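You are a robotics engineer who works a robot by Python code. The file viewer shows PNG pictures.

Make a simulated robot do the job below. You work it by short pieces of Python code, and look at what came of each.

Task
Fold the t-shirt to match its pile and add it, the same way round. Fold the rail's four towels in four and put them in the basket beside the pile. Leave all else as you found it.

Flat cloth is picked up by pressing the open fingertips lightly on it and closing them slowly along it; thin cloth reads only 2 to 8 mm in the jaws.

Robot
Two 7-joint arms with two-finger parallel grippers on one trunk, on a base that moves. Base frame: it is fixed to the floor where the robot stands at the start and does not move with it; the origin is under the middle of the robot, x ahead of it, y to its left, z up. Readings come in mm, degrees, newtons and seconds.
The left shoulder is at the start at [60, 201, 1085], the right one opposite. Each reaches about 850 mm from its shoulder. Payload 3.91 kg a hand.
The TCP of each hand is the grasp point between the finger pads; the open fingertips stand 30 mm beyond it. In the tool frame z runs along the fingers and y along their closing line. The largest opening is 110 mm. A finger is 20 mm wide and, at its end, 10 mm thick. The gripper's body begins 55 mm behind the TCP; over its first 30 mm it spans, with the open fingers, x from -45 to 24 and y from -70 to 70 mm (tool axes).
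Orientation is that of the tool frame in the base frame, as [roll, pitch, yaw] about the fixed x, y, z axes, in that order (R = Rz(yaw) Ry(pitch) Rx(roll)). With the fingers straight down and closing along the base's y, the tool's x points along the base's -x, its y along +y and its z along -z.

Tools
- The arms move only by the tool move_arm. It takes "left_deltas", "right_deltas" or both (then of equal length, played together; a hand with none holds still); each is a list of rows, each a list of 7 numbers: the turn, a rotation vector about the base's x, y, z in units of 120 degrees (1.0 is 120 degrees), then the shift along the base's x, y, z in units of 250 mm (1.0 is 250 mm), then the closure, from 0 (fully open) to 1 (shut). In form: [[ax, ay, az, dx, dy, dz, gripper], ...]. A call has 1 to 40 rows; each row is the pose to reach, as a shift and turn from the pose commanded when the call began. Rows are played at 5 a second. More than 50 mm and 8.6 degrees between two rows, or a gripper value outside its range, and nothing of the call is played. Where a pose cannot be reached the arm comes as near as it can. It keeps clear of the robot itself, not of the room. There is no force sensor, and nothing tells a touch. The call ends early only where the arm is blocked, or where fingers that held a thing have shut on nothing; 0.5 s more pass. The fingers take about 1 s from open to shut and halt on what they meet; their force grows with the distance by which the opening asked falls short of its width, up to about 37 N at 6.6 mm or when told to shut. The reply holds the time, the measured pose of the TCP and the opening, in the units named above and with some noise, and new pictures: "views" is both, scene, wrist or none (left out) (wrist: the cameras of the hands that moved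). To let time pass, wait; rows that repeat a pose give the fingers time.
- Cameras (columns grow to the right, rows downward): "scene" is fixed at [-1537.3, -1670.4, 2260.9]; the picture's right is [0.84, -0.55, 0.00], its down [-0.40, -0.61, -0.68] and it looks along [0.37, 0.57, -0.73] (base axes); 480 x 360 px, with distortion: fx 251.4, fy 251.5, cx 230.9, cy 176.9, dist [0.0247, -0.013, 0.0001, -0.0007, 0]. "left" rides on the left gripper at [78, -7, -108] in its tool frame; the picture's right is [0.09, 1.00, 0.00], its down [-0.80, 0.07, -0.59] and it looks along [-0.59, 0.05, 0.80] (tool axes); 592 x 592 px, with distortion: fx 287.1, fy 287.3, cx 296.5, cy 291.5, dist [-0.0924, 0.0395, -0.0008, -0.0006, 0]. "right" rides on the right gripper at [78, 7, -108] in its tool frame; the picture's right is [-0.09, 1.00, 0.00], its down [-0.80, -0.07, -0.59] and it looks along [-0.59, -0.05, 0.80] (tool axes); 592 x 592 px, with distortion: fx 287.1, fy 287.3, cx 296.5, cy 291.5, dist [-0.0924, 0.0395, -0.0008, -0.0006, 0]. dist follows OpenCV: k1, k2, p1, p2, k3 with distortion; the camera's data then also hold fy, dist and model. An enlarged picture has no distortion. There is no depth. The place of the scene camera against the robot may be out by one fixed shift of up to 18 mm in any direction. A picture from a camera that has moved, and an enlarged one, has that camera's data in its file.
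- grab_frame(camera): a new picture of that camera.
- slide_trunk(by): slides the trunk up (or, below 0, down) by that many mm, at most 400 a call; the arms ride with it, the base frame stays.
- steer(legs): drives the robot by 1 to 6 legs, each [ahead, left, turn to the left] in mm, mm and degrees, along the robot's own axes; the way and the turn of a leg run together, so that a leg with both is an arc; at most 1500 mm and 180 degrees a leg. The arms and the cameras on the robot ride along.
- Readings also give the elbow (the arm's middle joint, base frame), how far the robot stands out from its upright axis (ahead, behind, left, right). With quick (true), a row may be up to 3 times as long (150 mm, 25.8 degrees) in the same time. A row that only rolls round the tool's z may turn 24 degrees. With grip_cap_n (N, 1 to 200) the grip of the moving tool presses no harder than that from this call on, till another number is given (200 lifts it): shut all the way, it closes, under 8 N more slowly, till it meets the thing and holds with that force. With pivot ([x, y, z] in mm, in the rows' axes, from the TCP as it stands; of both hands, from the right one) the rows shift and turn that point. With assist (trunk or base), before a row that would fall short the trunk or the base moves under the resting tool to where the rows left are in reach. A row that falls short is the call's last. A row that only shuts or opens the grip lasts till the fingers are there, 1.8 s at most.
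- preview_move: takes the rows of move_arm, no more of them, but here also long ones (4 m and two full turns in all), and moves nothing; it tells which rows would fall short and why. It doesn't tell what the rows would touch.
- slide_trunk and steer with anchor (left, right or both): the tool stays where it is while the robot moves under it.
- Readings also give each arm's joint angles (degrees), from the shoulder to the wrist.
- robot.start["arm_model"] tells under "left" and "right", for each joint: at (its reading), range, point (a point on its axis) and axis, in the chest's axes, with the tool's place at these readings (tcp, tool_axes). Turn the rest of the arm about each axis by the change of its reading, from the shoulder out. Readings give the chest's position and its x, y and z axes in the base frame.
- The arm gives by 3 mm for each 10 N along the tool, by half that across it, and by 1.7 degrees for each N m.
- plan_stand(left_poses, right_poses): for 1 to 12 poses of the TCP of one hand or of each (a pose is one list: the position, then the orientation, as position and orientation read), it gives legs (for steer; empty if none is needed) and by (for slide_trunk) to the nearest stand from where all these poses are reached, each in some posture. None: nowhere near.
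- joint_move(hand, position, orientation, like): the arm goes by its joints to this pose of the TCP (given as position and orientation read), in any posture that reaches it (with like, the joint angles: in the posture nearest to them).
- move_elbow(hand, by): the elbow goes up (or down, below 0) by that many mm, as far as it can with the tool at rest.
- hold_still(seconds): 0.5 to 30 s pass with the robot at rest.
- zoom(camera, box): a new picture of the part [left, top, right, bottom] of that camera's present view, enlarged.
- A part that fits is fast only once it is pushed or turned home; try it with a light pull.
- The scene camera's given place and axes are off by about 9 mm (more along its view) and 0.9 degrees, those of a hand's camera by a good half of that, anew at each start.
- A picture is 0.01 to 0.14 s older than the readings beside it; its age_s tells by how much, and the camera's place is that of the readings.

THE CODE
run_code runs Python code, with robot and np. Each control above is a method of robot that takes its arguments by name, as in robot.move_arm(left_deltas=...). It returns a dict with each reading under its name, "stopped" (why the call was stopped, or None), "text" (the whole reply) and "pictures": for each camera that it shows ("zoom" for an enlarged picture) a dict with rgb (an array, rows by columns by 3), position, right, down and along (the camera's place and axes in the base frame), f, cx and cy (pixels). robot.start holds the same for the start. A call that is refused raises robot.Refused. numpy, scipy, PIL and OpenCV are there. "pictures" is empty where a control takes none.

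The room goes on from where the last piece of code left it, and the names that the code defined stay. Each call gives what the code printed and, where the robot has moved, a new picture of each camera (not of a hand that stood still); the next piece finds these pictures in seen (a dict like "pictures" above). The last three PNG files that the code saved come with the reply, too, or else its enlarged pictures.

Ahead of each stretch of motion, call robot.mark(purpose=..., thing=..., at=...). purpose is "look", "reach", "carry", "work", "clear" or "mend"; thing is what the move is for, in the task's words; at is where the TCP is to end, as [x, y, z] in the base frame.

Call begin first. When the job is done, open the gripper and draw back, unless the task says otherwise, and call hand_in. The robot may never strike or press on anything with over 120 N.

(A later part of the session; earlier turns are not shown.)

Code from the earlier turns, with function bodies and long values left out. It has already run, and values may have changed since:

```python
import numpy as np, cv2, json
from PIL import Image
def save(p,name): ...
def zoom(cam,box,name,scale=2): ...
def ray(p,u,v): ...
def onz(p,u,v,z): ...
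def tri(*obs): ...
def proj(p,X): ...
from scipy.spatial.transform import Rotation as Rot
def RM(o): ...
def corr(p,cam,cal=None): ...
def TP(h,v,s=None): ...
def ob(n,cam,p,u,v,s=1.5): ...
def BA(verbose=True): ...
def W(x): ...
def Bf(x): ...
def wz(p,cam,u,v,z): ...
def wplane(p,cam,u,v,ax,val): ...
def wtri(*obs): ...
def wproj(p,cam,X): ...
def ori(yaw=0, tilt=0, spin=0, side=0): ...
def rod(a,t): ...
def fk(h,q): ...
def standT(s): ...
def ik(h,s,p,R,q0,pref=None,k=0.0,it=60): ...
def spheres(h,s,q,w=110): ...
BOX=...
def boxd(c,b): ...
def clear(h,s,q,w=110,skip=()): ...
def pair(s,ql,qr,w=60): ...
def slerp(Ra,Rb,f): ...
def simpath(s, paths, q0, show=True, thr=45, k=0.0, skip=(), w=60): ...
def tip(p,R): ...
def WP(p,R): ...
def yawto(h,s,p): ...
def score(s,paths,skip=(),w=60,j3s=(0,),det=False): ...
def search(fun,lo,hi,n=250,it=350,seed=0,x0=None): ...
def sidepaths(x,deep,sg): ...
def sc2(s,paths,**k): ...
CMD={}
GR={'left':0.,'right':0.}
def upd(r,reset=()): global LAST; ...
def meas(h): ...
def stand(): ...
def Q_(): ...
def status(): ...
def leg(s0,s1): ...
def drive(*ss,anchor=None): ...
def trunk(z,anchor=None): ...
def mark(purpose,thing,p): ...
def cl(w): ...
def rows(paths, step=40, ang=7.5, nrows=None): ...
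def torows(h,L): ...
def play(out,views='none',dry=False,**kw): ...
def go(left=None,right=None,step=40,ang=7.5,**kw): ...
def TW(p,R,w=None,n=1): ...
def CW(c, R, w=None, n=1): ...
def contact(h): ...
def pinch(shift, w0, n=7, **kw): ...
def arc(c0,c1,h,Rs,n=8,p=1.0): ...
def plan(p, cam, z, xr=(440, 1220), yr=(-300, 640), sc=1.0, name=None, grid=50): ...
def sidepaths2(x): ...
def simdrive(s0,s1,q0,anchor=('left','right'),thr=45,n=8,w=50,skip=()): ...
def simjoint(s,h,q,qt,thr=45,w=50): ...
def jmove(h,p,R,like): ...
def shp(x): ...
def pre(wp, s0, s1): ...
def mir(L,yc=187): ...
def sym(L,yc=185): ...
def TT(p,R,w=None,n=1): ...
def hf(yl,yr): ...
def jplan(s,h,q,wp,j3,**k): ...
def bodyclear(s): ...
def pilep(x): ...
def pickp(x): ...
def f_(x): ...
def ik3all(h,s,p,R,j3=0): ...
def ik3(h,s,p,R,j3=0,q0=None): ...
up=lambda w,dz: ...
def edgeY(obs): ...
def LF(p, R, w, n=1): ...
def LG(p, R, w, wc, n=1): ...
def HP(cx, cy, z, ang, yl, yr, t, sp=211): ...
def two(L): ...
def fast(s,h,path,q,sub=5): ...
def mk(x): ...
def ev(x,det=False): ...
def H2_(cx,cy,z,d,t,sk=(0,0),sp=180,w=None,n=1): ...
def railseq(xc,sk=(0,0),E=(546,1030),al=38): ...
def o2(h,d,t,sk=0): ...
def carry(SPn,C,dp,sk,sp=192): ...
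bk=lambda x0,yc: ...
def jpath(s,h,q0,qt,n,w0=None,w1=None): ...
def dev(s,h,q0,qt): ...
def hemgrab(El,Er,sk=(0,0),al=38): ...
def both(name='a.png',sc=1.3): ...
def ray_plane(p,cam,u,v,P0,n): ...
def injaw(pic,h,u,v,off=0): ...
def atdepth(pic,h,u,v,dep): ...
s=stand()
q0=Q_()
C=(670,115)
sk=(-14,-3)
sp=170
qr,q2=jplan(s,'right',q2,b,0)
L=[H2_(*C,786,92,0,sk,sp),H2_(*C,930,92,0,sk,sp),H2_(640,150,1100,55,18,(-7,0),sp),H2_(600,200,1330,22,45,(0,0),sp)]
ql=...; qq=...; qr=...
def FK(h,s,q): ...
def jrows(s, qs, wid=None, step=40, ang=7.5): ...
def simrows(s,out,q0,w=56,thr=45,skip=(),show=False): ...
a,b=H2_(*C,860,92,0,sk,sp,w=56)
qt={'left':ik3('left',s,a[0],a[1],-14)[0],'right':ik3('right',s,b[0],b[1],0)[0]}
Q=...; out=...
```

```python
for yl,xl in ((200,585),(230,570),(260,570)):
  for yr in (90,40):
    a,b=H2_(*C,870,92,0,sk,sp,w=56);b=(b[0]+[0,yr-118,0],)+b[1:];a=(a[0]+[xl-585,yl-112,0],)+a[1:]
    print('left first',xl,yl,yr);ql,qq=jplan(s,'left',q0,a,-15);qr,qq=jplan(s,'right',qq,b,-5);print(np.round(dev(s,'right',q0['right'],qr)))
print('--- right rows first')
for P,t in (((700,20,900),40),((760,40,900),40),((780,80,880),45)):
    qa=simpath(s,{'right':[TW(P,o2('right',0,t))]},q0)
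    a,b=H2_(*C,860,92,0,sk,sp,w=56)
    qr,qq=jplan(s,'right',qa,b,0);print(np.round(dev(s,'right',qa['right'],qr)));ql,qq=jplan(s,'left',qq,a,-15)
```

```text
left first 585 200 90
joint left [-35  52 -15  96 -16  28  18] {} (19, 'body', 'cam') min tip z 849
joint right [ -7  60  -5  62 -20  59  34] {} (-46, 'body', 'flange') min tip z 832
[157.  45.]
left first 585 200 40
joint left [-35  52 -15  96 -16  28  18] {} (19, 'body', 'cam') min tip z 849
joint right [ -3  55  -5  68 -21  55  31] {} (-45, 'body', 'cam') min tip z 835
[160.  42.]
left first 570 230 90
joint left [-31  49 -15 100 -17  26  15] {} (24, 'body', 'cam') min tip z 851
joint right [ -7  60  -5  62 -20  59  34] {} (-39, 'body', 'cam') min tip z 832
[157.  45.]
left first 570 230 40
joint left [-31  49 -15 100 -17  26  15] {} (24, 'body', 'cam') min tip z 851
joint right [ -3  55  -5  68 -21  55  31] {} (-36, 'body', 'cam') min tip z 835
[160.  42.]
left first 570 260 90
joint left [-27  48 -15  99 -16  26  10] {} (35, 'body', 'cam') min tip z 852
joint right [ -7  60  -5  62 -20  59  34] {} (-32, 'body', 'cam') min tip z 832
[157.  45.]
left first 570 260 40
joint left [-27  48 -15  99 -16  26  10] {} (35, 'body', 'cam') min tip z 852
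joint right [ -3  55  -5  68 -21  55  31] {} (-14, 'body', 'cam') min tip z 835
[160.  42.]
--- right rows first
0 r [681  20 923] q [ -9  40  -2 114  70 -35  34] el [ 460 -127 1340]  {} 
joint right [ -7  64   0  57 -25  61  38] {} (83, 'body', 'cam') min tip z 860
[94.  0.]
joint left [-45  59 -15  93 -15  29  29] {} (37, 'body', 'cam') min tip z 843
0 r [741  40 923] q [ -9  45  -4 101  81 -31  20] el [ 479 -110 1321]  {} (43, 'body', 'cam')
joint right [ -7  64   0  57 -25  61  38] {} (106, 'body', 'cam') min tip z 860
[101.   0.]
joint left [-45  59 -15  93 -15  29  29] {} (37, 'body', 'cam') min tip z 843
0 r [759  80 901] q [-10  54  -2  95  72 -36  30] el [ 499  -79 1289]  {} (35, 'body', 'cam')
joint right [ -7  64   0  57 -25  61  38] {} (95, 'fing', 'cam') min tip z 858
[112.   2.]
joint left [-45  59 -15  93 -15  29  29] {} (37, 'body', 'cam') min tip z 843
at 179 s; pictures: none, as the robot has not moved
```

```python
a,b=H2_(*C,860,92,0,sk,sp,w=56)
mark('reach','yellow towel',b[0])
go(right=[TW((700,20,900),o2('right',0,40),56)])
qr,qq=jplan(stand(),'right',Q_(),b,0);jmove('right',b[0],b[1],qr)
mark('reach','yellow towel',a[0])
ql,qq=jplan(stand(),'left',Q_(),a,-15);jmove('left',a[0],a[1],ql)
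status();pl,pr=both()
p=zoom('scene',[312,88,362,126],'b.png',2)
```

```text
joint right [ -7  64   0  57 -25  61  38] {} (83, 'body', 'cam') min tip z 860
joint left [-45  59 -15  93 -15  29  29] {} (35, 'body', 'cam') min tip z 842
t 186.2 stand [ 112.1   13.9   21.4 1084.4]
  left tcp [577.8 111.6 889.7] tip [585.1 111.8 860.6] d [0. 0. 0.] ang 0.0 w 50.0 q [-45  58 -15  94 -15  28  29] el [ 329.  174. 1324.] {}
  right tcp [753.9 118.1 890.6] tip [755.4 118.2 860.6] d [-0.1  0.  -0.2] ang 0.1 w 54.8 q [ -7  63   0  58 -24  60  38] el [ 526.  -60. 1240.] {}
at 186 s; pictures: scene, right, left, a.png, b.png
```

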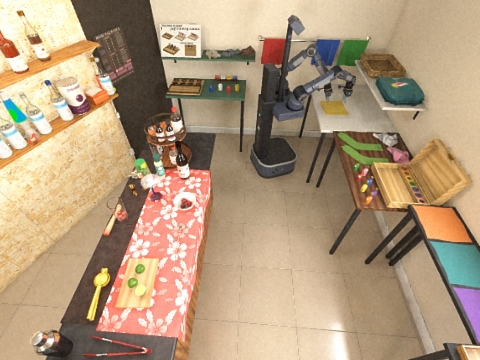

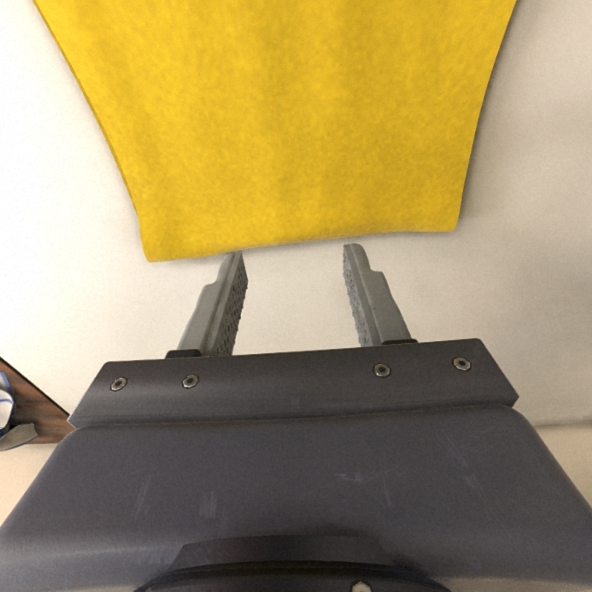

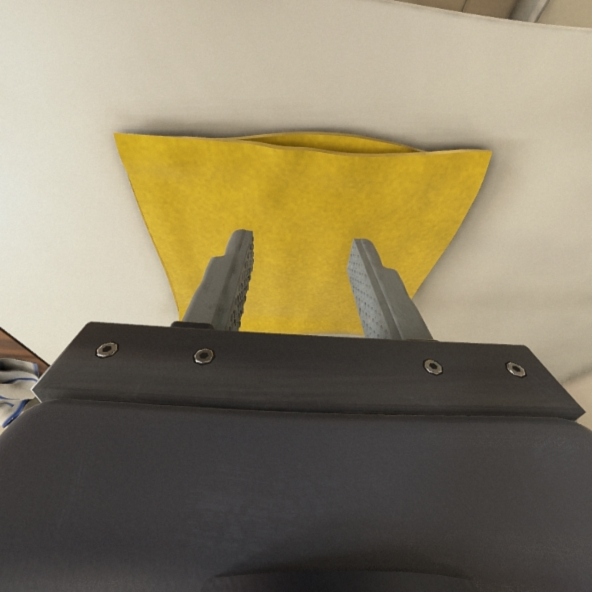

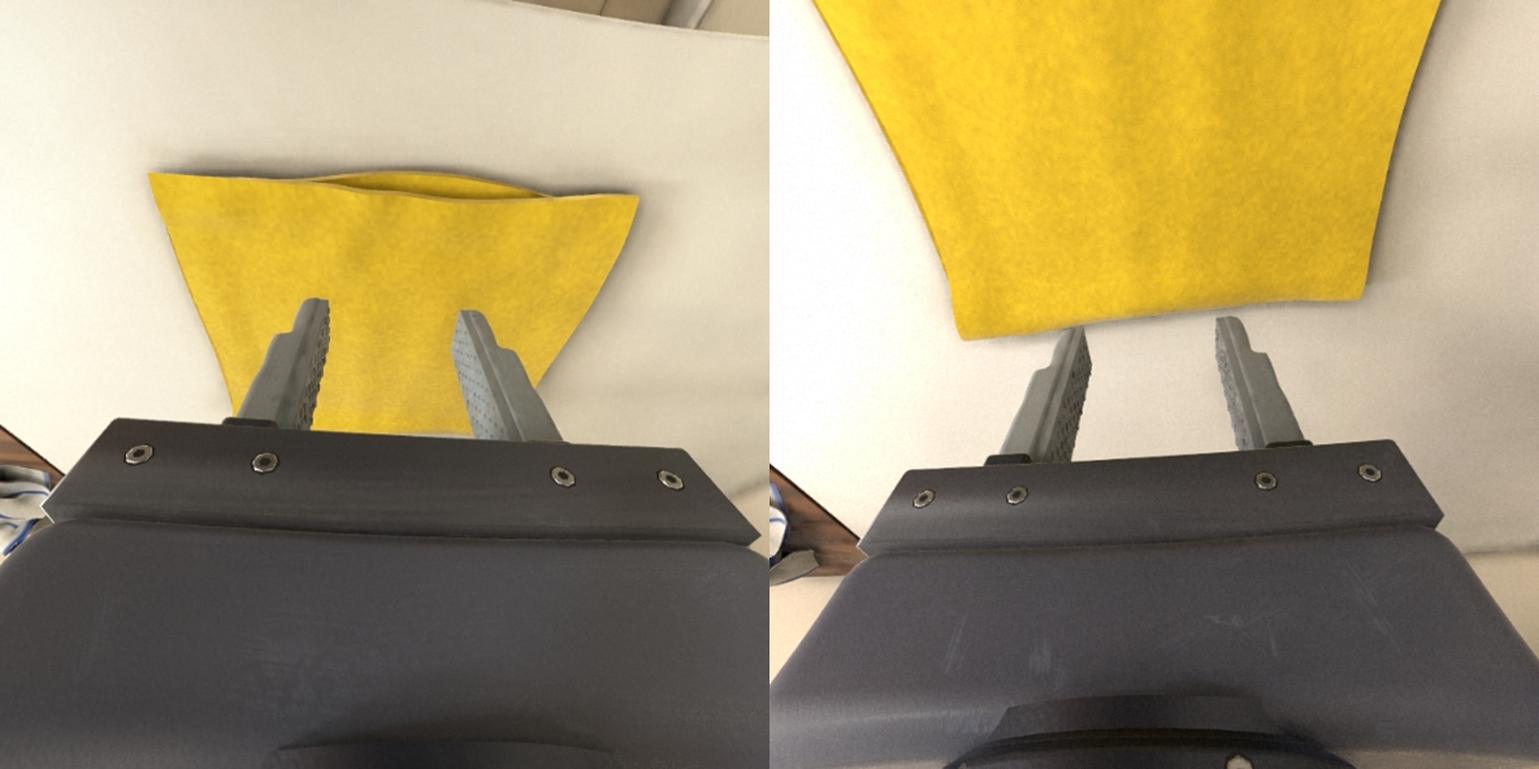

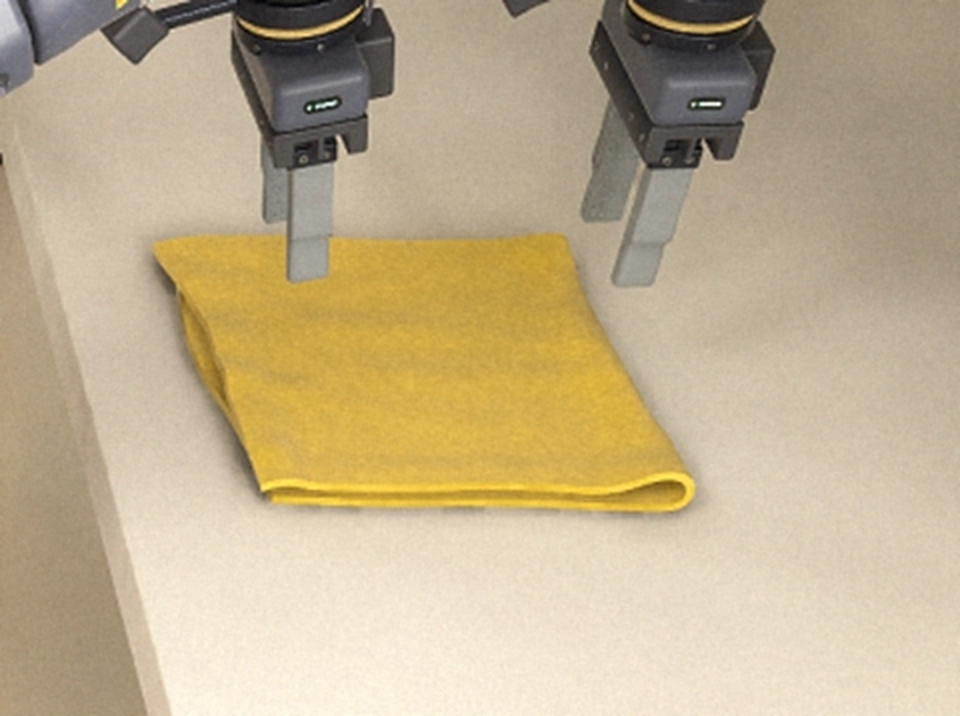

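```python
A=wz(pl,'left',114,133,790);B=wz(pl,'left',492,151,790);Cc=wz(pr,'right',148,261,793);D=wz(pr,'right',455,231,793)
print(A,B,Cc,D,'hem mid',wz(pl,'left',330,153,791),wz(pl,'left',320,132,786))
m0=(A+B)/2;m1=(Cc+D)/2;print(m0,m1)
u=(m1-m0)/np.linalg.norm(m1-m0);dd=90+np.degrees(np.arctan2(u[1],u[0]));C=(m0+m1)/2+u*2;print(C,dd)
w0=56
L=[H2_(C[0],C[1],800,dd,0,sk,sp,w=w0),H2_(C[0],C[1],785,dd,0,sk,sp,w=w0,n=2)]
L[1]=((L[1][0][0]+[0,0,1.5],)+L[1][0][1:],L[1][1])
mark('reach','yellow towel',L[1][0][0])
go(**two(L));status()
```

```text
[565.4  -8.2 790. ] [546.1 229.1 790. ] [791.2  -7.6 793. ] [777.4 246.8 793. ] hem mid [562.3 126.7 791. ] [552.3 118.7 786. ]
[555.8 110.5 790. ] [784.3 119.6 793. ]
[672.  115.1 791.5] 92.29077845649317
t 187.3 stand [ 112.1   13.9   21.4 1084.7]
  left tcp [580.1 111.  817.6] tip [587.4 111.2 788.5] d [ 0.3 -0.4  2. ] ang 0.3 w 55.9 q [-43  68 -16  92 -15  20  30] el [ 364.  157. 1279.] {}
  right tcp [755.3 118.1 816.8] tip [756.9 118.3 786.8] d [-0.1 -0.4  1.8] ang 0.3 w 54.8 q [ -5  71  -1  56 -25  54  38] el [ 542.  -47. 1197.] {}
at 187 s; pictures: scene, right, left
```

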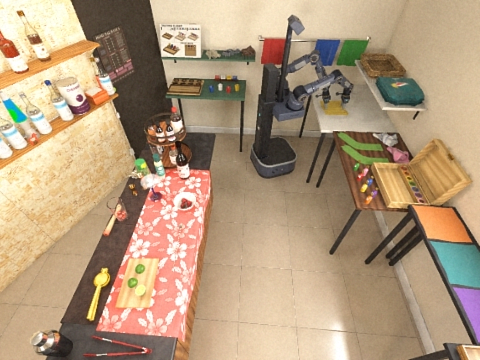

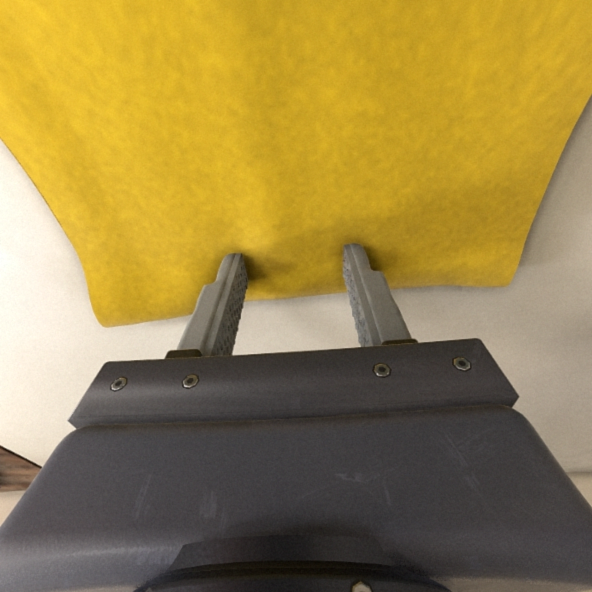

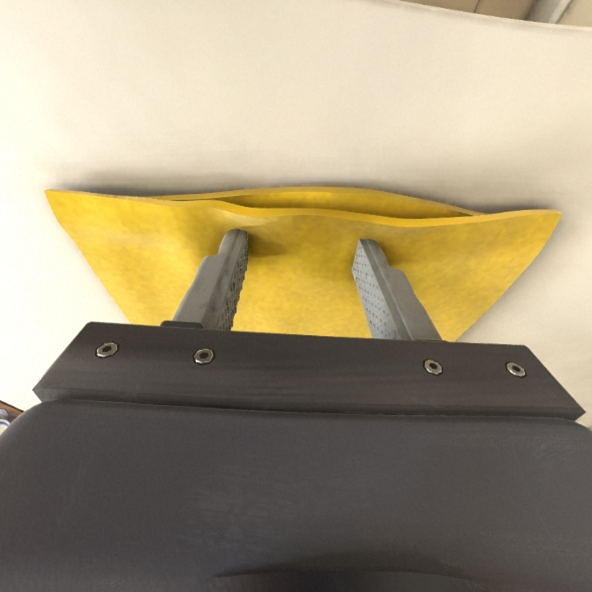

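```python
mark('work','yellow towel',CMD['left'][0])
for h in CMD: CMD[h]=(CMD[h][0]+[0,0,-1.5],CMD[h][1])
pinch({'left':(0,0,0),'right':(0,0,0)},w0,n=8,views='wrist');status()
p=zoom('scene',[312,88,362,126],'b.png',2)
```

```text
t 196.8 stand [ 112.1   13.9   21.4 1084.5]
  left tcp [580.7 111.2 817.5] tip [587.8 111.4 788.4] d [ 0.9 -0.2  3.4] ang 0.4 w 10.4 q [-43  68 -16  92 -15  21  30] el [ 365.  159. 1278.] {}
  right tcp [755.3 118.1 816.6] tip [757.  118.2 786.6] d [-0.1 -0.4  3.1] ang 0.3 w 10.0 q [ -5  71  -2  57 -25  53  39] el [ 541.  -46. 1197.] {}
at 197 s; pictures: scene, right, left, b.png
```

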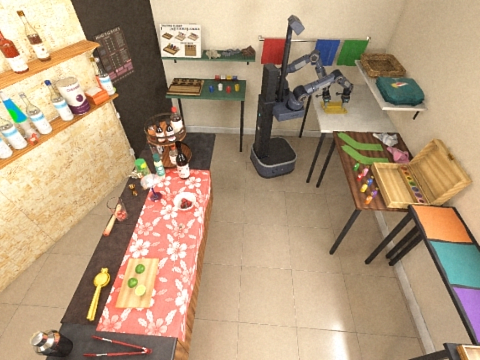

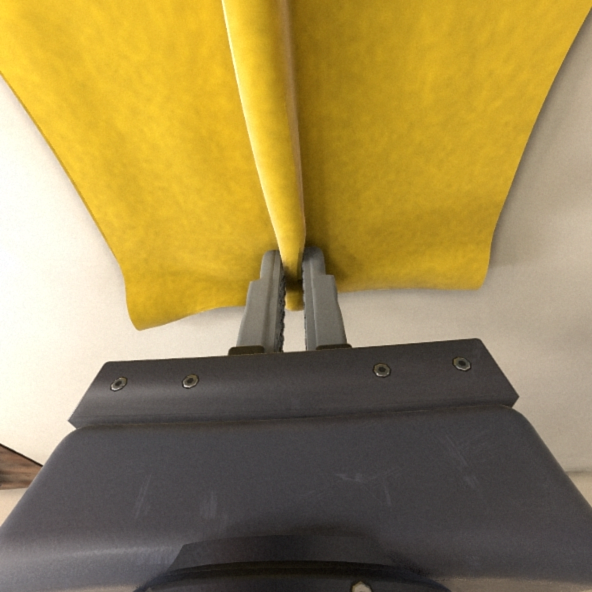

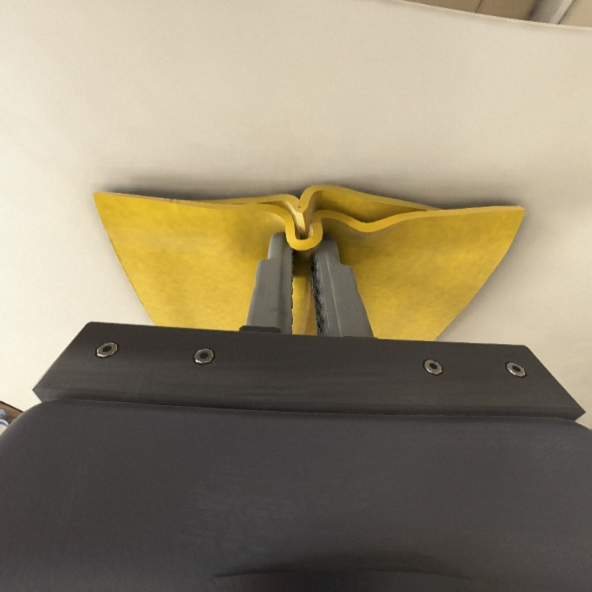

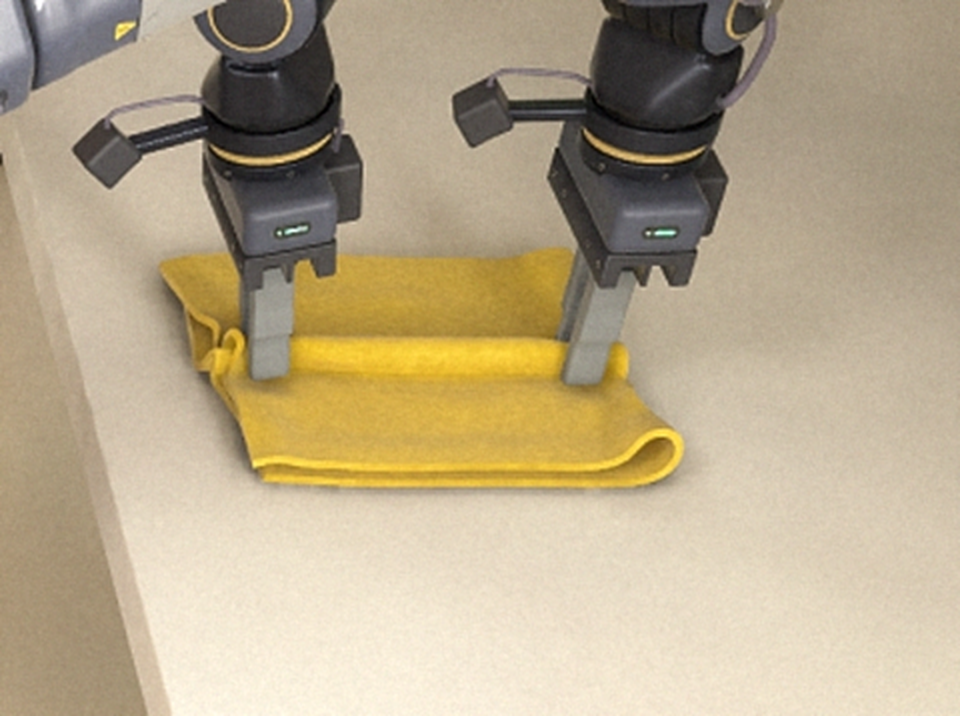

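```python
s=stand();SB=(450,190,0,1085)
def lifted(s,C,dd,sk,sp,sk2=(-9,4),ah=530,z=1340,t=48):
    Rs,ts=standT(s);f=ts[:2]+Rs[:2,0]*ah+Rs[:2,1]*45;h=s[2];m=(f+np.array(C[:2]))/2
    return [H2_(C[0]-5,C[1],930,dd,0,sk,sp),H2_(m[0]-10,m[1],1130,(dd+h)/2-8,22,((sk[0]+sk2[0])/2,(sk[1]+sk2[1])/2),sp),H2_(*f,z,h,t,sk2,sp)]
L=lifted(s,C,dd,sk,sp)
q1=simpath(s,two(L),Q_(),w=12)
q1=simdrive(s,SB,q1,anchor=(),w=12)
sk2=(-9,4)
def lay(x0,z0,yc=240,t1=35): return [H2_(x0,yc,1330,0,42,sk2,sp),H2_(x0,yc,z0+100,0,35,sk2,sp),H2_(x0-50,yc,z0+50,0,t1,sk2,sp),H2_(x0-85,yc,z0+18,0,t1,sk2,sp)]
q2=simpath(SB,two(lay(1120,1133)),q1,w=12,skip=('basket',))
print('near');q3=simpath(SB,two([H2_(1000,240,1330,0,42,sk2,sp),H2_(1000,240,1233,0,25,sk2,sp),H2_(925,240,1152,0,10,sk2,sp),H2_(925,240,1260,0,20,sk2,sp)]),q1,w=12,skip=('basket',))
```

```text
0 l [575 111 959] q [-47  50 -15  92 -14  39  28] el [ 296  190 1353]  {} 
0 r [750 118 960] q [ -9  58   0  56 -23  68  37] el [ 510  -66 1269]  {} (29, 'wrist', 'fore')
1 l [ 545  234 1157] q [-42  22 -10  92 -30  59 -22] el [ 170  284 1408]  {} 
1 r [ 677  118 1158] q [-20  28  -4  76 -14  61  81] el [ 396 -146 1385]  {} (26, 'body', 'cam')
2 l [ 536  325 1360] q [-36   6  -7  77 -29  59 -67] el [  85  322 1408]  {} 
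2 r [ 600  160 1360] q [-49  16  -9  71 -40  65 129] el [ 313 -169 1414]  {} (38, 'body', 'cam')
drive l [-36   6  -7  77 -29  59 -67] tcp [ 958.  325. 1360.] el [ 538.  487. 1408.] {'rail': (35, 'upper'), 'towels': (27, 'upper')}
drive r [-49  16  -9  71 -40  65 129] tcp [ 958.  148. 1361.] el [ 570.  -54. 1415.] {}
  pair (47, 'body', 'cam') body (55, 'chest-table', '', 0) err 0.0
0 l [1100  330 1352] q [-23  35  -7  36 -15  72 -83] el [ 686  415 1372]  {'rail': (43, 'upper'), 'towels': (35, 'upper')} 
0 r [1100  153 1352] q [-33  46  -6  24 -26  78 109] el [ 712   35 1352]  {} 
1 l [1103  330 1257] q [-20  34  -7  51 -13  64 -81] el [ 686  426 1371]  {} 
1 r [1103  153 1258] q [-31  43  -6  43 -25  69 113] el [ 707   15 1358]  {} 
2 l [1053  330 1207] q [-22  24  -9  75 -16  50 -77] el [ 637  447 1393]  {} 
2 r [1053  153 1208] q [-34  33  -8  69 -28  55 122] el [ 662  -10 1387]  {} 
3 l [1018  330 1175] q [-24  19 -10  87 -19  43 -73] el [ 611  458 1400]  {'shelf': (31, 'fing')} 
3 r [1018  153 1176] q [-37  29 -10  82 -31  49 128] el [ 638  -21 1398]  {'shelf': (31, 'fing')} 
near
0 l [ 980  330 1352] q [-33  12  -8  69 -23  65 -72] el [ 567  469 1409]  {'rail': (37, 'upper'), 'towels': (29, 'upper')} 
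0 r [ 980  153 1352] q [-46  22  -8  62 -33  70 124] el [ 599  -31 1411]  {} 
1 l [ 987  330 1260] q [-27  19  -9  70 -15  71 -75] el [ 607  454 1403]  {'towels': (39, 'upper')} 
1 r [ 987  153 1260] q [-38  29  -7  63 -23  75 120] el [ 636  -19 1399]  {} 
2 l [ 920  330 1181] q [-26  16  -9  85 -11  73 -72] el [ 591  465 1405]  {'towels': (40, 'upper'), 'shelf': (41, 'fing')} 
2 r [ 920  153 1181] q [-37  26  -6  79 -17  76 124] el [ 625  -33 1402]  {'shelf': (42, 'fing')} 
3 l [ 915  330 1288] q [-31  11  -7  74 -16  81 -70] el [ 563  474 1408]  {'towels': (35, 'upper'), 'rail': (43, 'upper')} 
3 r [ 915  153 1288] q [-43  21  -5  68 -22  84 125] el [ 599  -40 1410]  {}
at 197 s; pictures: none, as the robot has not moved
```

```python
mark('work','yellow towel',L[-1][0][0])
go(**two(L),step=35,ang=6.5,views='wrist');status()
p=zoom('scene',[305,35,365,95],'b.png',2)
```

```text
t 201.5 stand [ 112.1   13.9   21.4 1084. ]
  left tcp [ 537.2  325.3 1361. ] tip [ 559.3  328.9 1341.1] d [1.2 0.7 1.2] ang 0.2 w 8.1 q [-36   6  -6  77 -30  60 -67] el [  86.  323. 1407.] {}
  right tcp [ 599.8  161.5 1360.9] tip [ 619.7  171.5 1340.8] d [-0.4  1.5  0.9] ang 0.2 w 8.5 q [-50  17  -9  71 -40  66 130] el [ 314. -169. 1414.] {}
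at 202 s; pictures: scene, right, left, b.png
```

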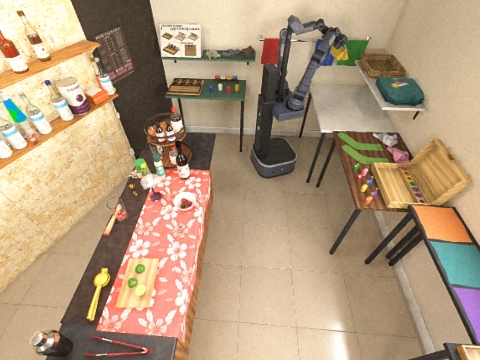

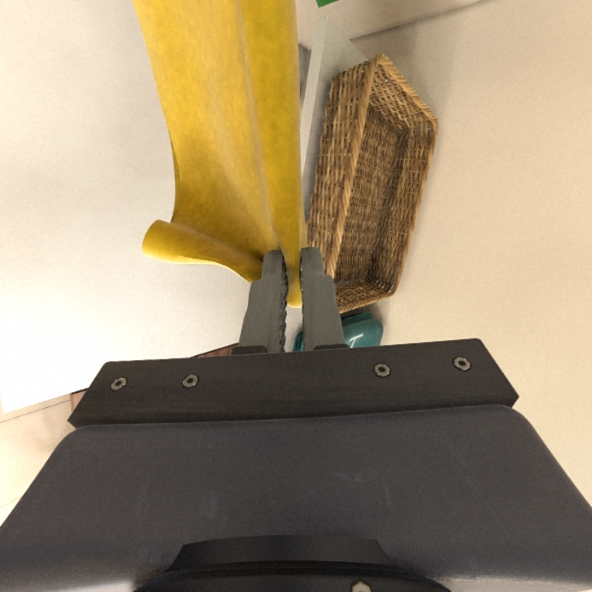

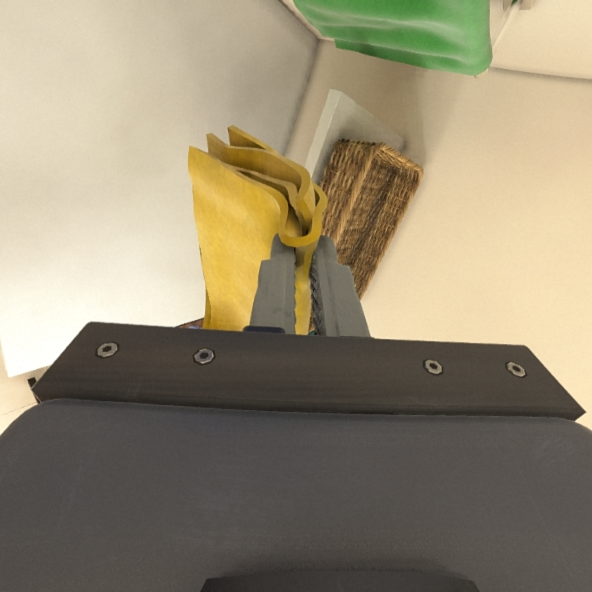

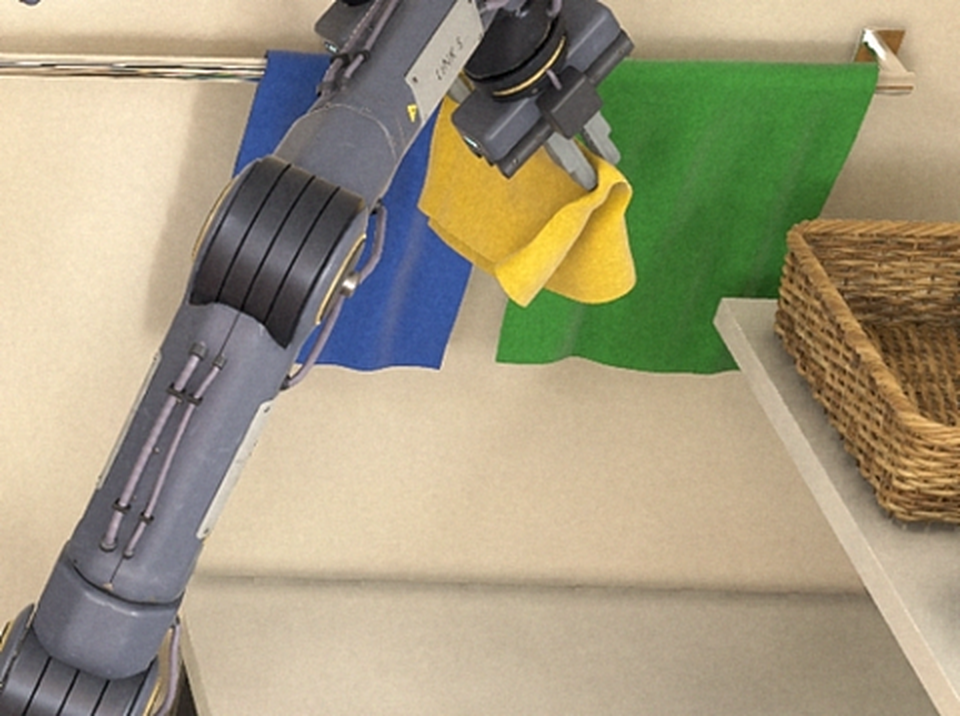

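```python
pr=seen['right'];pl=seen['left']
def rel(P,h='right'):
    p0,R=meas(h);t=p0+R[:,2]*30;a=np.radians(stand()[2]);d=np.array(P)-t
    return np.round([d[0]*np.cos(a)+d[1]*np.sin(a),-d[0]*np.sin(a)+d[1]*np.cos(a),d[2]])
for (u,v),(u2,v2) in (((523,305),(143,250)),((496,275),(170,222))):
    P,e=wtri((p,'scene',u,v),(pr,'right',u2,v2));print(P,e,rel(P))
P,e=wtri((p,'scene',418,205),(pl,'left',190,147));print(P,e,rel(P,'left'))
n=np.array([-np.sin(np.radians(21.4)),np.cos(np.radians(21.4)),0]);t=meas('right')[0]
for uv in ((600,302),(635,280),(630,190)): print(rel(ray_plane(p,'scene',*uv,t-n*20,n)))
t=meas('left')[0]
for uv in ((190,147),(208,134),(231,126)): print(rel(ray_plane(pl,'left',*uv,t+n*28,n),'left'))
b=zoom('right',[290,40,450,320],'a.png',1.5)
```

```text
[ 584.   156.1 1243.8] [7.7, 7.7] [-39.  -1. -97.]
[ 578.8  180.9 1260.7] [6.6, 6.6] [-35.  24. -80.]
[ 550.1  353.6 1241.9] [0.7, 0.7] [  0.  26. -99.]
[ 23. -22. -92.]
[ 49. -22. -79.]
[ 18. -22.  -9.]
[ -9.  33. -81.]
[ 13.  33. -95.]
[  35.   33. -101.]
at 204 s; pictures: a.png
```

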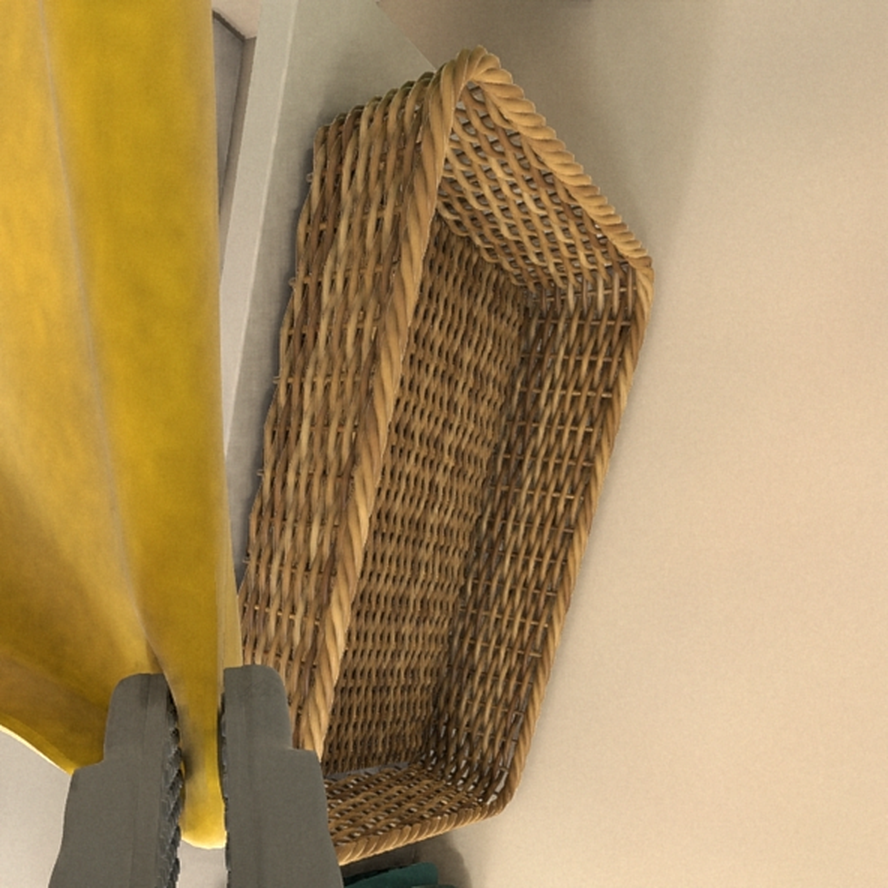

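```python
BOX.pop('basket',None)
BOX.update(bfront=([866,53,1127],[888,430,1209]),bback=([1154,53,1127],[1174,430,1209]),bright=([866,53,1127],[1174,75,1209]),bleft=([866,408,1127],[1174,430,1209]))
SB=(455,160,0,1085)
q1=simdrive(stand(),SB,Q_(),anchor=(),w=12)
def B_(x,z,t,yc=240,w=None,n=1): return H2_(x,yc,z,0,t,sk2,sp,w,n)
far=[B_(1085,1325,62),B_(1095,1275,68),B_(1130,1232,68),B_(1094,1221,56),B_(1063,1200,45),B_(1042,1170,35),B_(1036,1153,30)]
q2=simpath(SB,two(far),q1,w=12)
```

```text
drive l [-36   6  -6  77 -30  60 -67] tcp [ 961.  298. 1364.] el [ 541.  459. 1408.] {}
drive r [-50  17  -9  71 -40  66 130] tcp [ 960.  122. 1363.] el [ 575.  -82. 1415.] {}
  pair (45, 'body', 'cam') body (54, 'chest-table', '', 0) err 0.0
0 l [1059  330 1339] q [-26  13 -10  78 -26  33 -76] el [ 580  444 1406]  {} 
0 r [1059  153 1339] q [-47  28 -13  69 -49  44 137] el [ 621  -36 1406]  {} 
1 l [1068  330 1286] q [-28  13 -17  90 -35  14 -66] el [ 581  441 1407]  {} 
1 r [1067  153 1286] q [-52  29 -23  82 -66  30 158] el [ 614  -23 1408]  {} 
2 l [1103  330 1243] q [-24  20 -17  89 -34   7 -66] el [ 620  426 1399]  {'bleft': (43, 'body')} 
2 r [1102  153 1243] q [-49  35 -26  80 -69  23 165] el [ 642    3 1395]  {'bright': (30, 'body')} 
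3 l [1069  330 1238] q [-19  17  -7  87 -27  25 -73] el [ 605  444 1400]  {'bleft': (44, 'body')} 
3 r [1069  153 1238] q [-43  31 -14  79 -52  36 145] el [ 641  -29 1398]  {'bright': (31, 'body')} 
4 l [1042  330 1221] q [-18  16  -5  86 -22  38 -76] el [ 601  447 1400]  {'bfront': (39, 'body')} 
4 r [1042  153 1221] q [-40  30  -8  77 -41  47 136] el [ 643  -40 1398]  {'bright': (36, 'body'), 'bfront': (39, 'body')} 
5 l [1025  330 1194] q [-16  17  -4  85 -19  47 -77] el [ 611  445 1398]  {'bfront': (24, 'body'), 'bleft': (40, 'cam')} 
5 r [1025  153 1195] q [-37  31  -5  76 -34  54 131] el [ 654  -41 1393]  {'bfront': (24, 'body'), 'bright': (31, 'body')} 
6 l [1021  330 1179] q [-16  19  -4  83 -17  51 -78] el [ 621  443 1395]  {'bfront': (21, 'body'), 'bleft': (29, 'cam'), 'shelf': (35, 'fing')} 
6 r [1021  153 1179] q [-35  33  -4  74 -31  58 129] el [ 664  -39 1388]  {'bfront': (21, 'body'), 'bright': (28, 'body'), 'shelf': (35, 'fing')}
at 204 s; pictures: none, as the robot has not moved
```

```python
mark('carry','yellow towel',(961,210,1362))
drive(SB);status()
p=zoom('scene',[345,35,415,95],'b.png',2)
```

```text
t 206.3 stand [ 452.5  159.2   -0.2 1084. ]
  left tcp [ 966.1  293.8 1360.8] tip [ 988.1  289.1 1341. ] d [0. 0. 0.] ang 0.0 w 8.1 q [-36   6  -6  77 -30  60 -66] el [ 545.  456. 1407.] {}
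  right tcp [ 964.9  117.9 1361. ] tip [ 987.2  119.9 1340.9] d [0. 0. 0.] ang 0.0 w 8.1 q [-50  17  -9  71 -40  66 129] el [ 577.  -85. 1414.] {}
at 206 s; pictures: scene, right, left, b.png
```

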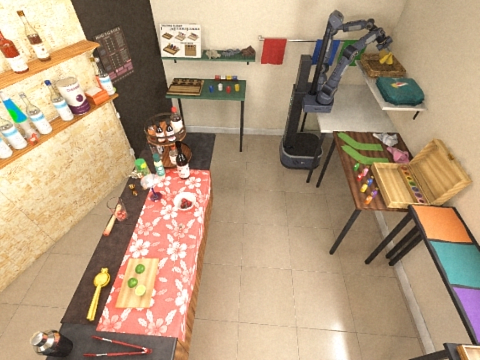

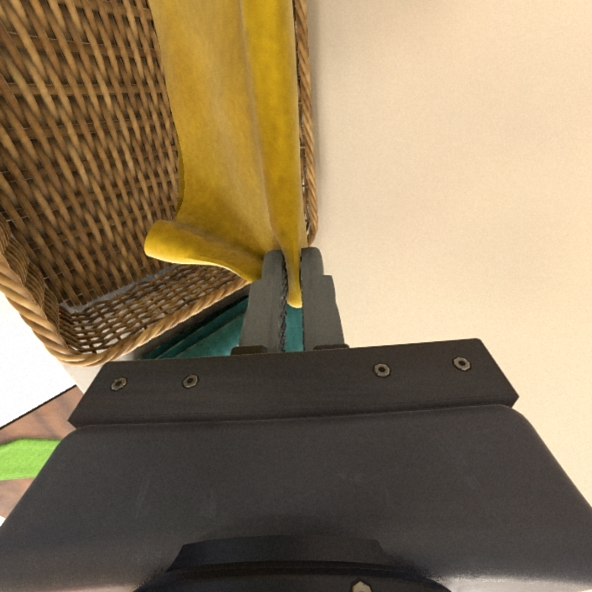

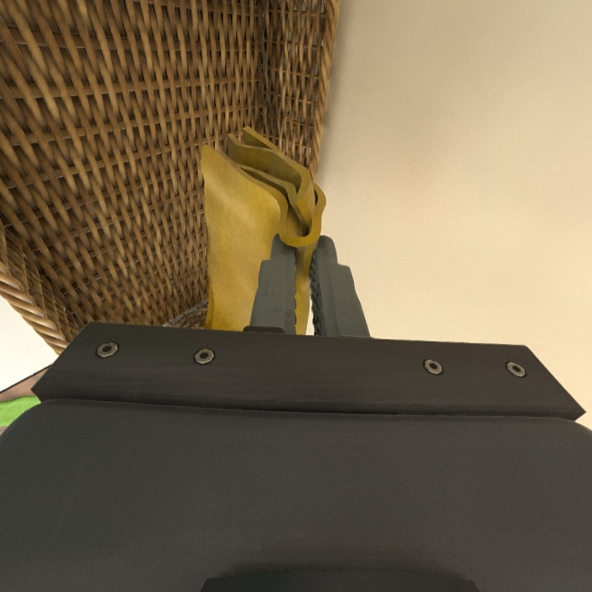

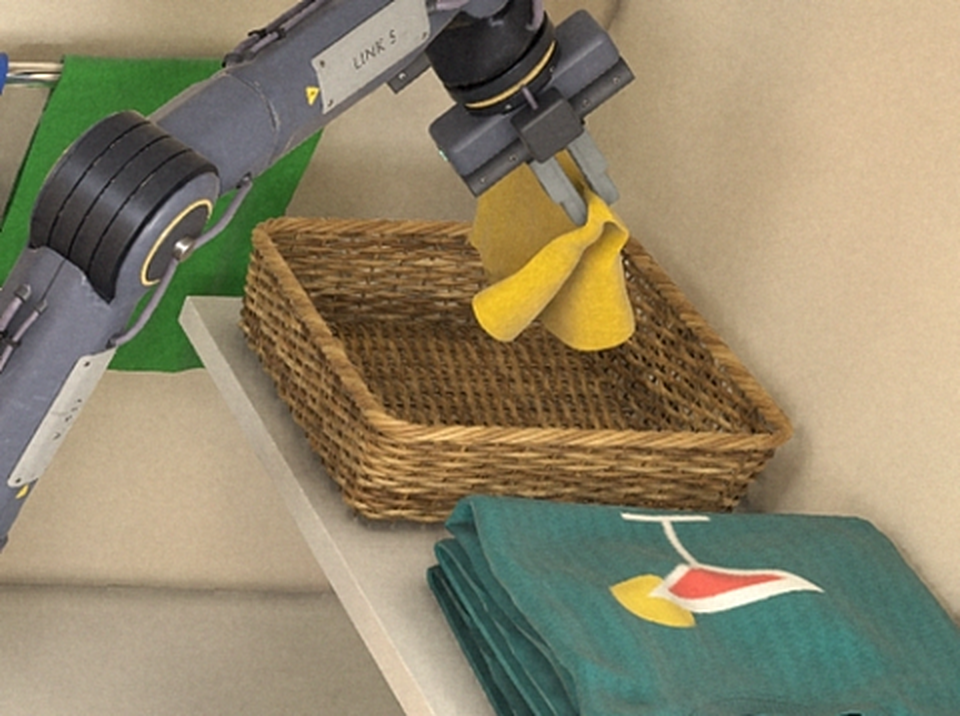

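```python
pr=seen['right'];pl=seen['left']
ims=[plan(pp,c,z,(840,1220),(20,460),1.1) for z in (1133,1203) for pp,c in ((pl,'left'),(pr,'right'))]
Image.fromarray(np.vstack([np.hstack(ims[:2]),np.hstack(ims[2:])])).resize((1452,1254)).save('a.png')
print(wtri((pr,'right',85,358),(p,'scene',390,432)))
```

```text
(array([ 877. ,   46.1, 1204.8]), [2.0, 2.0])
at 206 s; pictures: a.png
```

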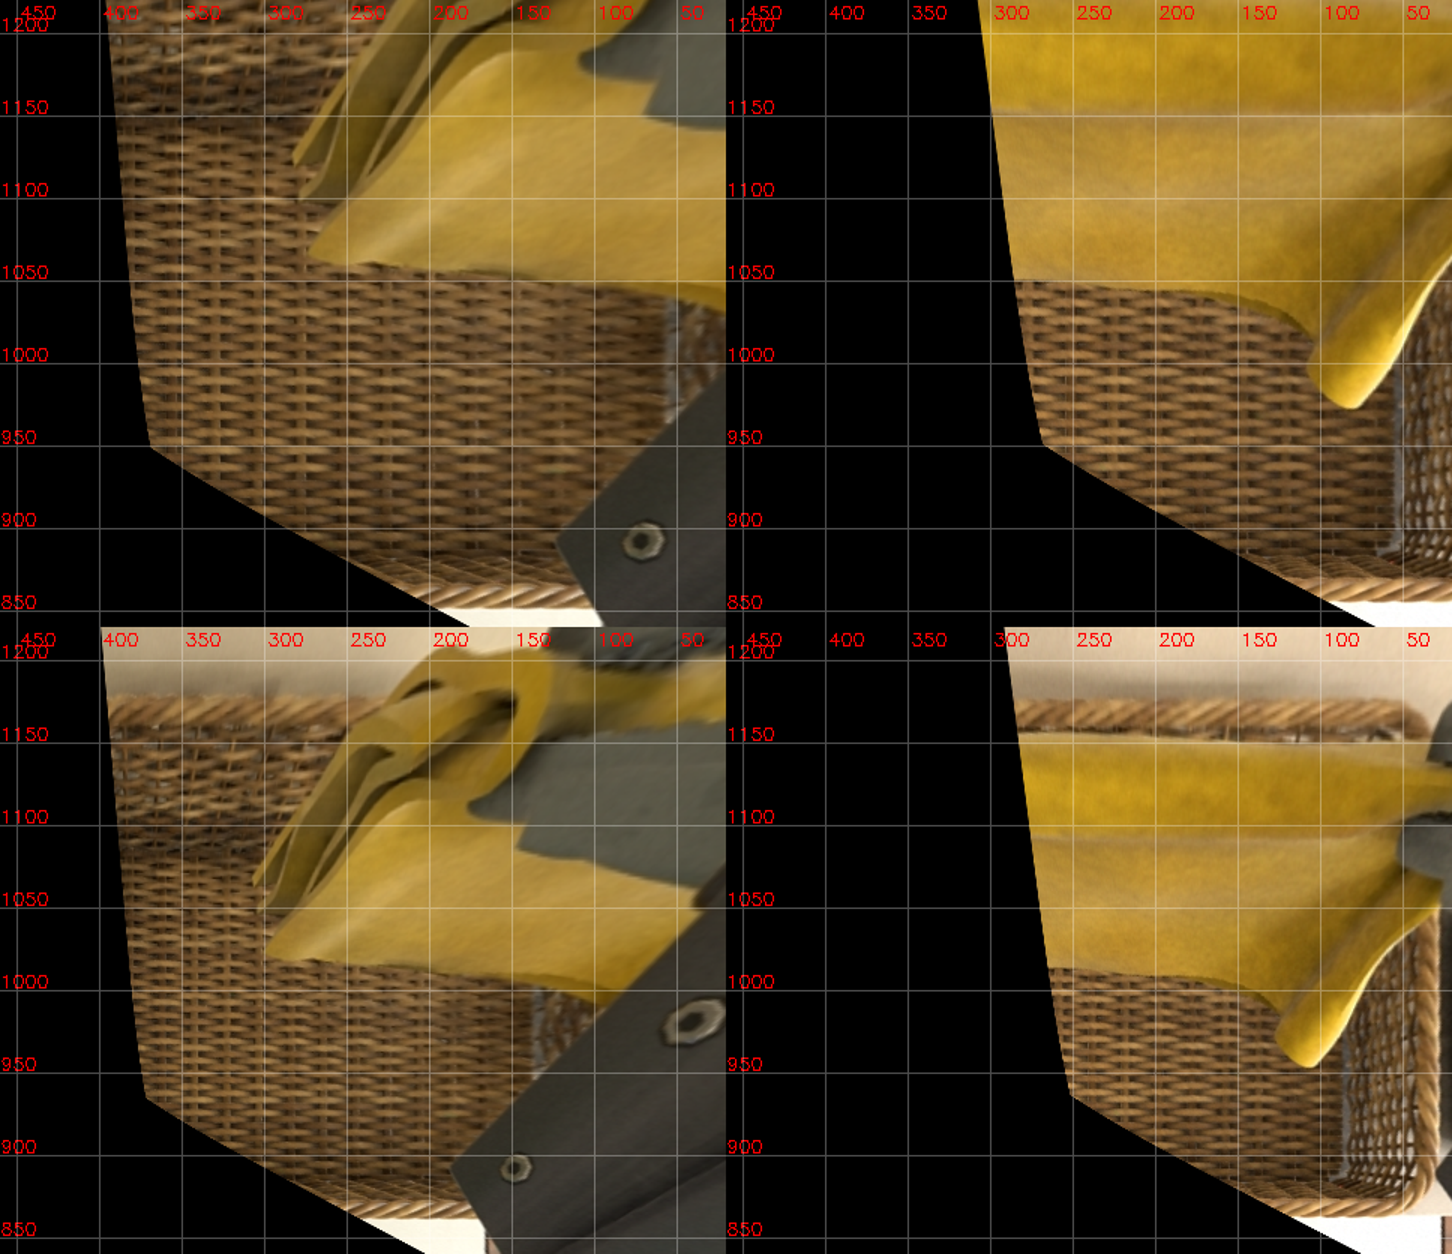

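```python
BOX.update(bfront=([862,28,1127],[880,428,1209]),bback=([1154,28,1127],[1178,428,1209]),bright=([862,28,1127],[1178,50,1209]),bleft=([862,404,1127],[1178,428,1209]))
YB=230
def B_(x,z,t,yc=None,w=None,n=1): return H2_(x,YB if yc is None else yc,z,0,t,sk2,sp,w,n)
far=[B_(1078,1325,58),B_(1092,1272,63),B_(1130,1232,63),B_(1094,1221,54),B_(1063,1200,45),B_(1042,1170,35),B_(1036,1153,30)]
q2=simpath(stand(),two(far),Q_(),w=12)
mark('carry','yellow towel',far[-1][0][0])
go(**two(far[:4]),step=25,ang=6,views='wrist');status()
p=zoom('scene',[355,40,415,90],'b.png',2)
```

```text
0 l [1053  320 1341] q [-27  14  -9  74 -25  40 -76] el [ 585  439 1405]  {} 
0 r [1053  143 1341] q [-45  28 -12  66 -44  49 132] el [ 621  -41 1404]  {} 
1 l [1066  320 1285] q [-26  14 -13  86 -31  22 -70] el [ 587  438 1405]  {} 
1 r [1065  143 1286] q [-47  28 -18  78 -55  34 146] el [ 618  -34 1405]  {} 
2 l [1104  320 1245] q [-22  21 -12  84 -28  16 -72] el [ 626  426 1396]  {} 
2 r [1103  143 1246] q [-44  34 -20  76 -56  28 148] el [ 649  -14 1392]  {} 
3 l [1070  320 1238] q [-21  18  -9  85 -25  28 -74] el [ 608  435 1399]  {} 
3 r [1070  143 1239] q [-41  31 -13  77 -47  38 139] el [ 641  -34 1396]  {} 
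4 l [1042  320 1221] q [-21  17  -8  86 -22  38 -75] el [ 601  439 1401]  {} 
4 r [1042  143 1221] q [-40  30  -9  77 -40  46 134] el [ 638  -43 1397]  {} 
5 l [1025  320 1194] q [-20  18  -7  84 -18  47 -77] el [ 611  437 1398]  {'bfront': (31, 'body'), 'bleft': (40, 'cam')} 
5 r [1025  143 1195] q [-37  31  -6  76 -33  54 130] el [ 649  -44 1393]  {'bfront': (31, 'body')} 
6 l [1021  320 1179] q [-19  20  -7  82 -16  51 -78] el [ 622  434 1395]  {'bfront': (28, 'body'), 'bleft': (29, 'cam'), 'shelf': (35, 'fing')} 
6 r [1021  143 1179] q [-35  33  -5  74 -29  57 127] el [ 659  -42 1388]  {'bfront': (28, 'body'), 'bright': (43, 'body'), 'shelf': (35, 'fing')} 
t 209.3 stand [ 452.6  159.2   -0.2 1084. ]
  left tcp [1069.7  319.3 1238.1] tip [1093.7  314.4 1220.8] d [-0.3 -0.4 -0.3] ang 0.3 w 7.8 q [-20  16  -8  86 -26  28 -73] el [ 606.  439. 1400.] {}
  right tcp [1069.1  143.7 1238.9] tip [1093.4  145.9 1221.4] d [-0.7  0.8  0.3] ang 0.3 w 8.1 q [-43  30 -14  78 -48  38 140] el [ 638.  -37. 1399.] {}
at 209 s; pictures: scene, right, left, b.png
```

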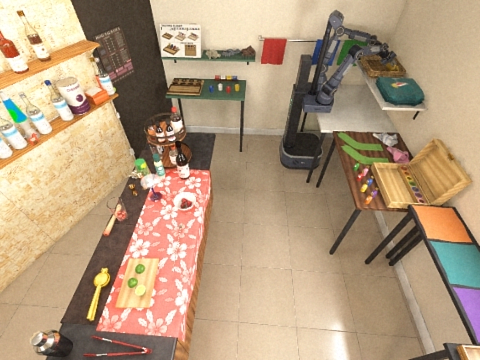

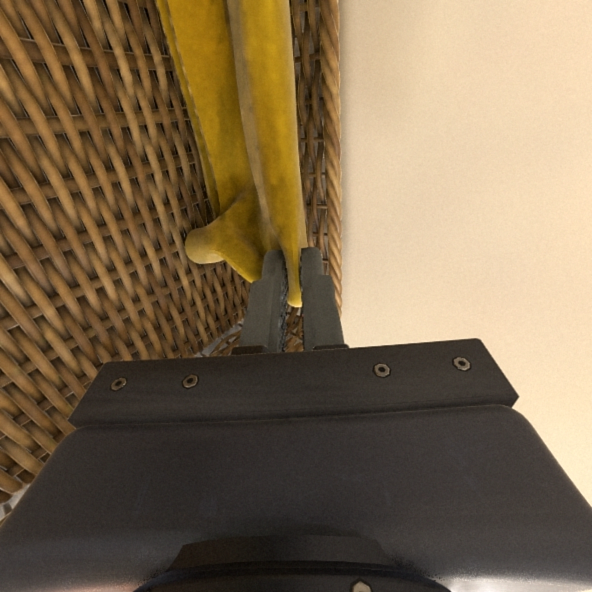

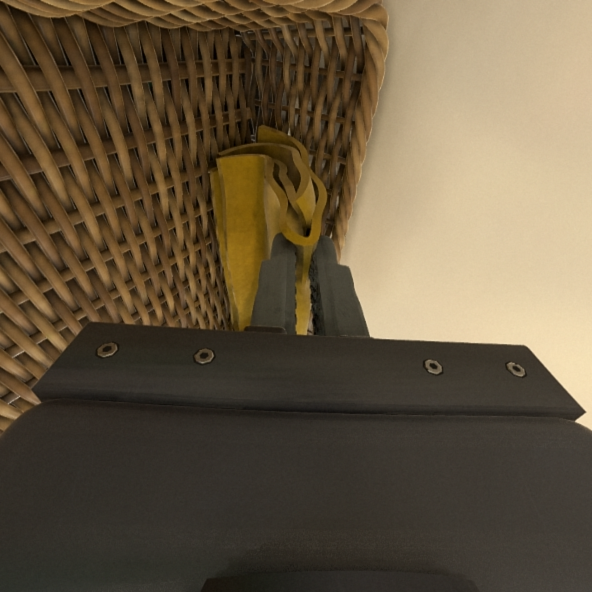

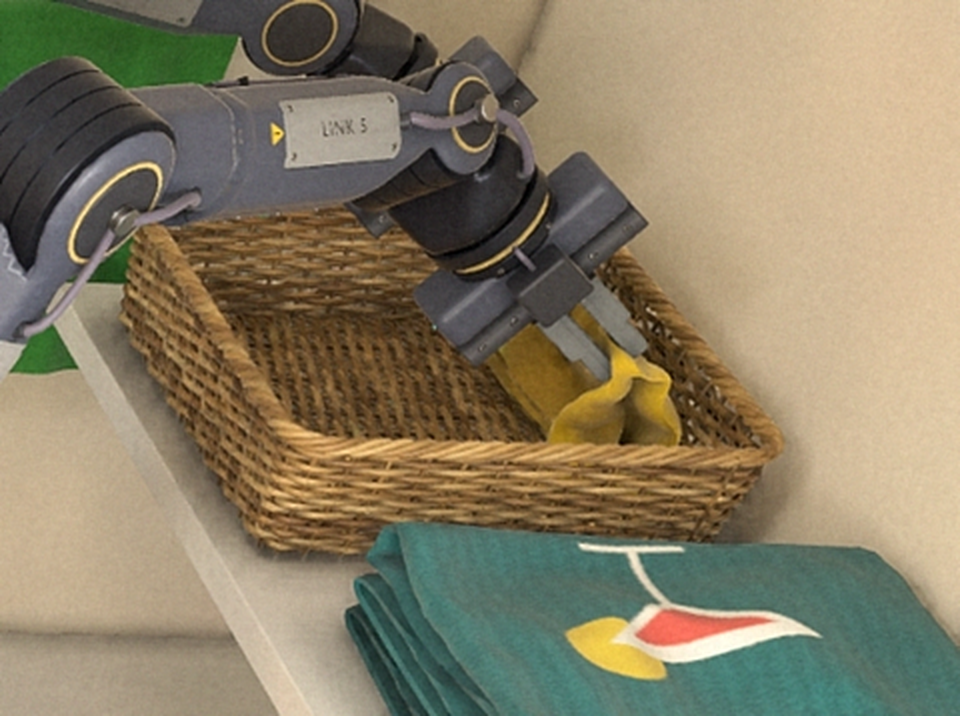

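```python
pr=seen['right'];pl=seen['left']
print([wz(pl,'left',*uv,1135) for uv in ((210,172),(225,290),(260,128))],[wz(pr,'right',*uv,1135) for uv in ((160,10),(210,205),(186,245))])
a=zoom('left',[190,110,350,270],'a.png',1.3);b=zoom('right',[160,160,320,320],'b.png',1.3)
```

```text
[array([1108.6,  327.5, 1135. ]), array([1108.7,  219.5, 1135. ]), array([1156.9,  345.4, 1135. ])] [array([1108.6,  273.8, 1135. ]), array([1110.8,  166.4, 1135. ]), array([1082.8,  146.1, 1135. ])]
at 210 s; pictures: a.png, b.png
```

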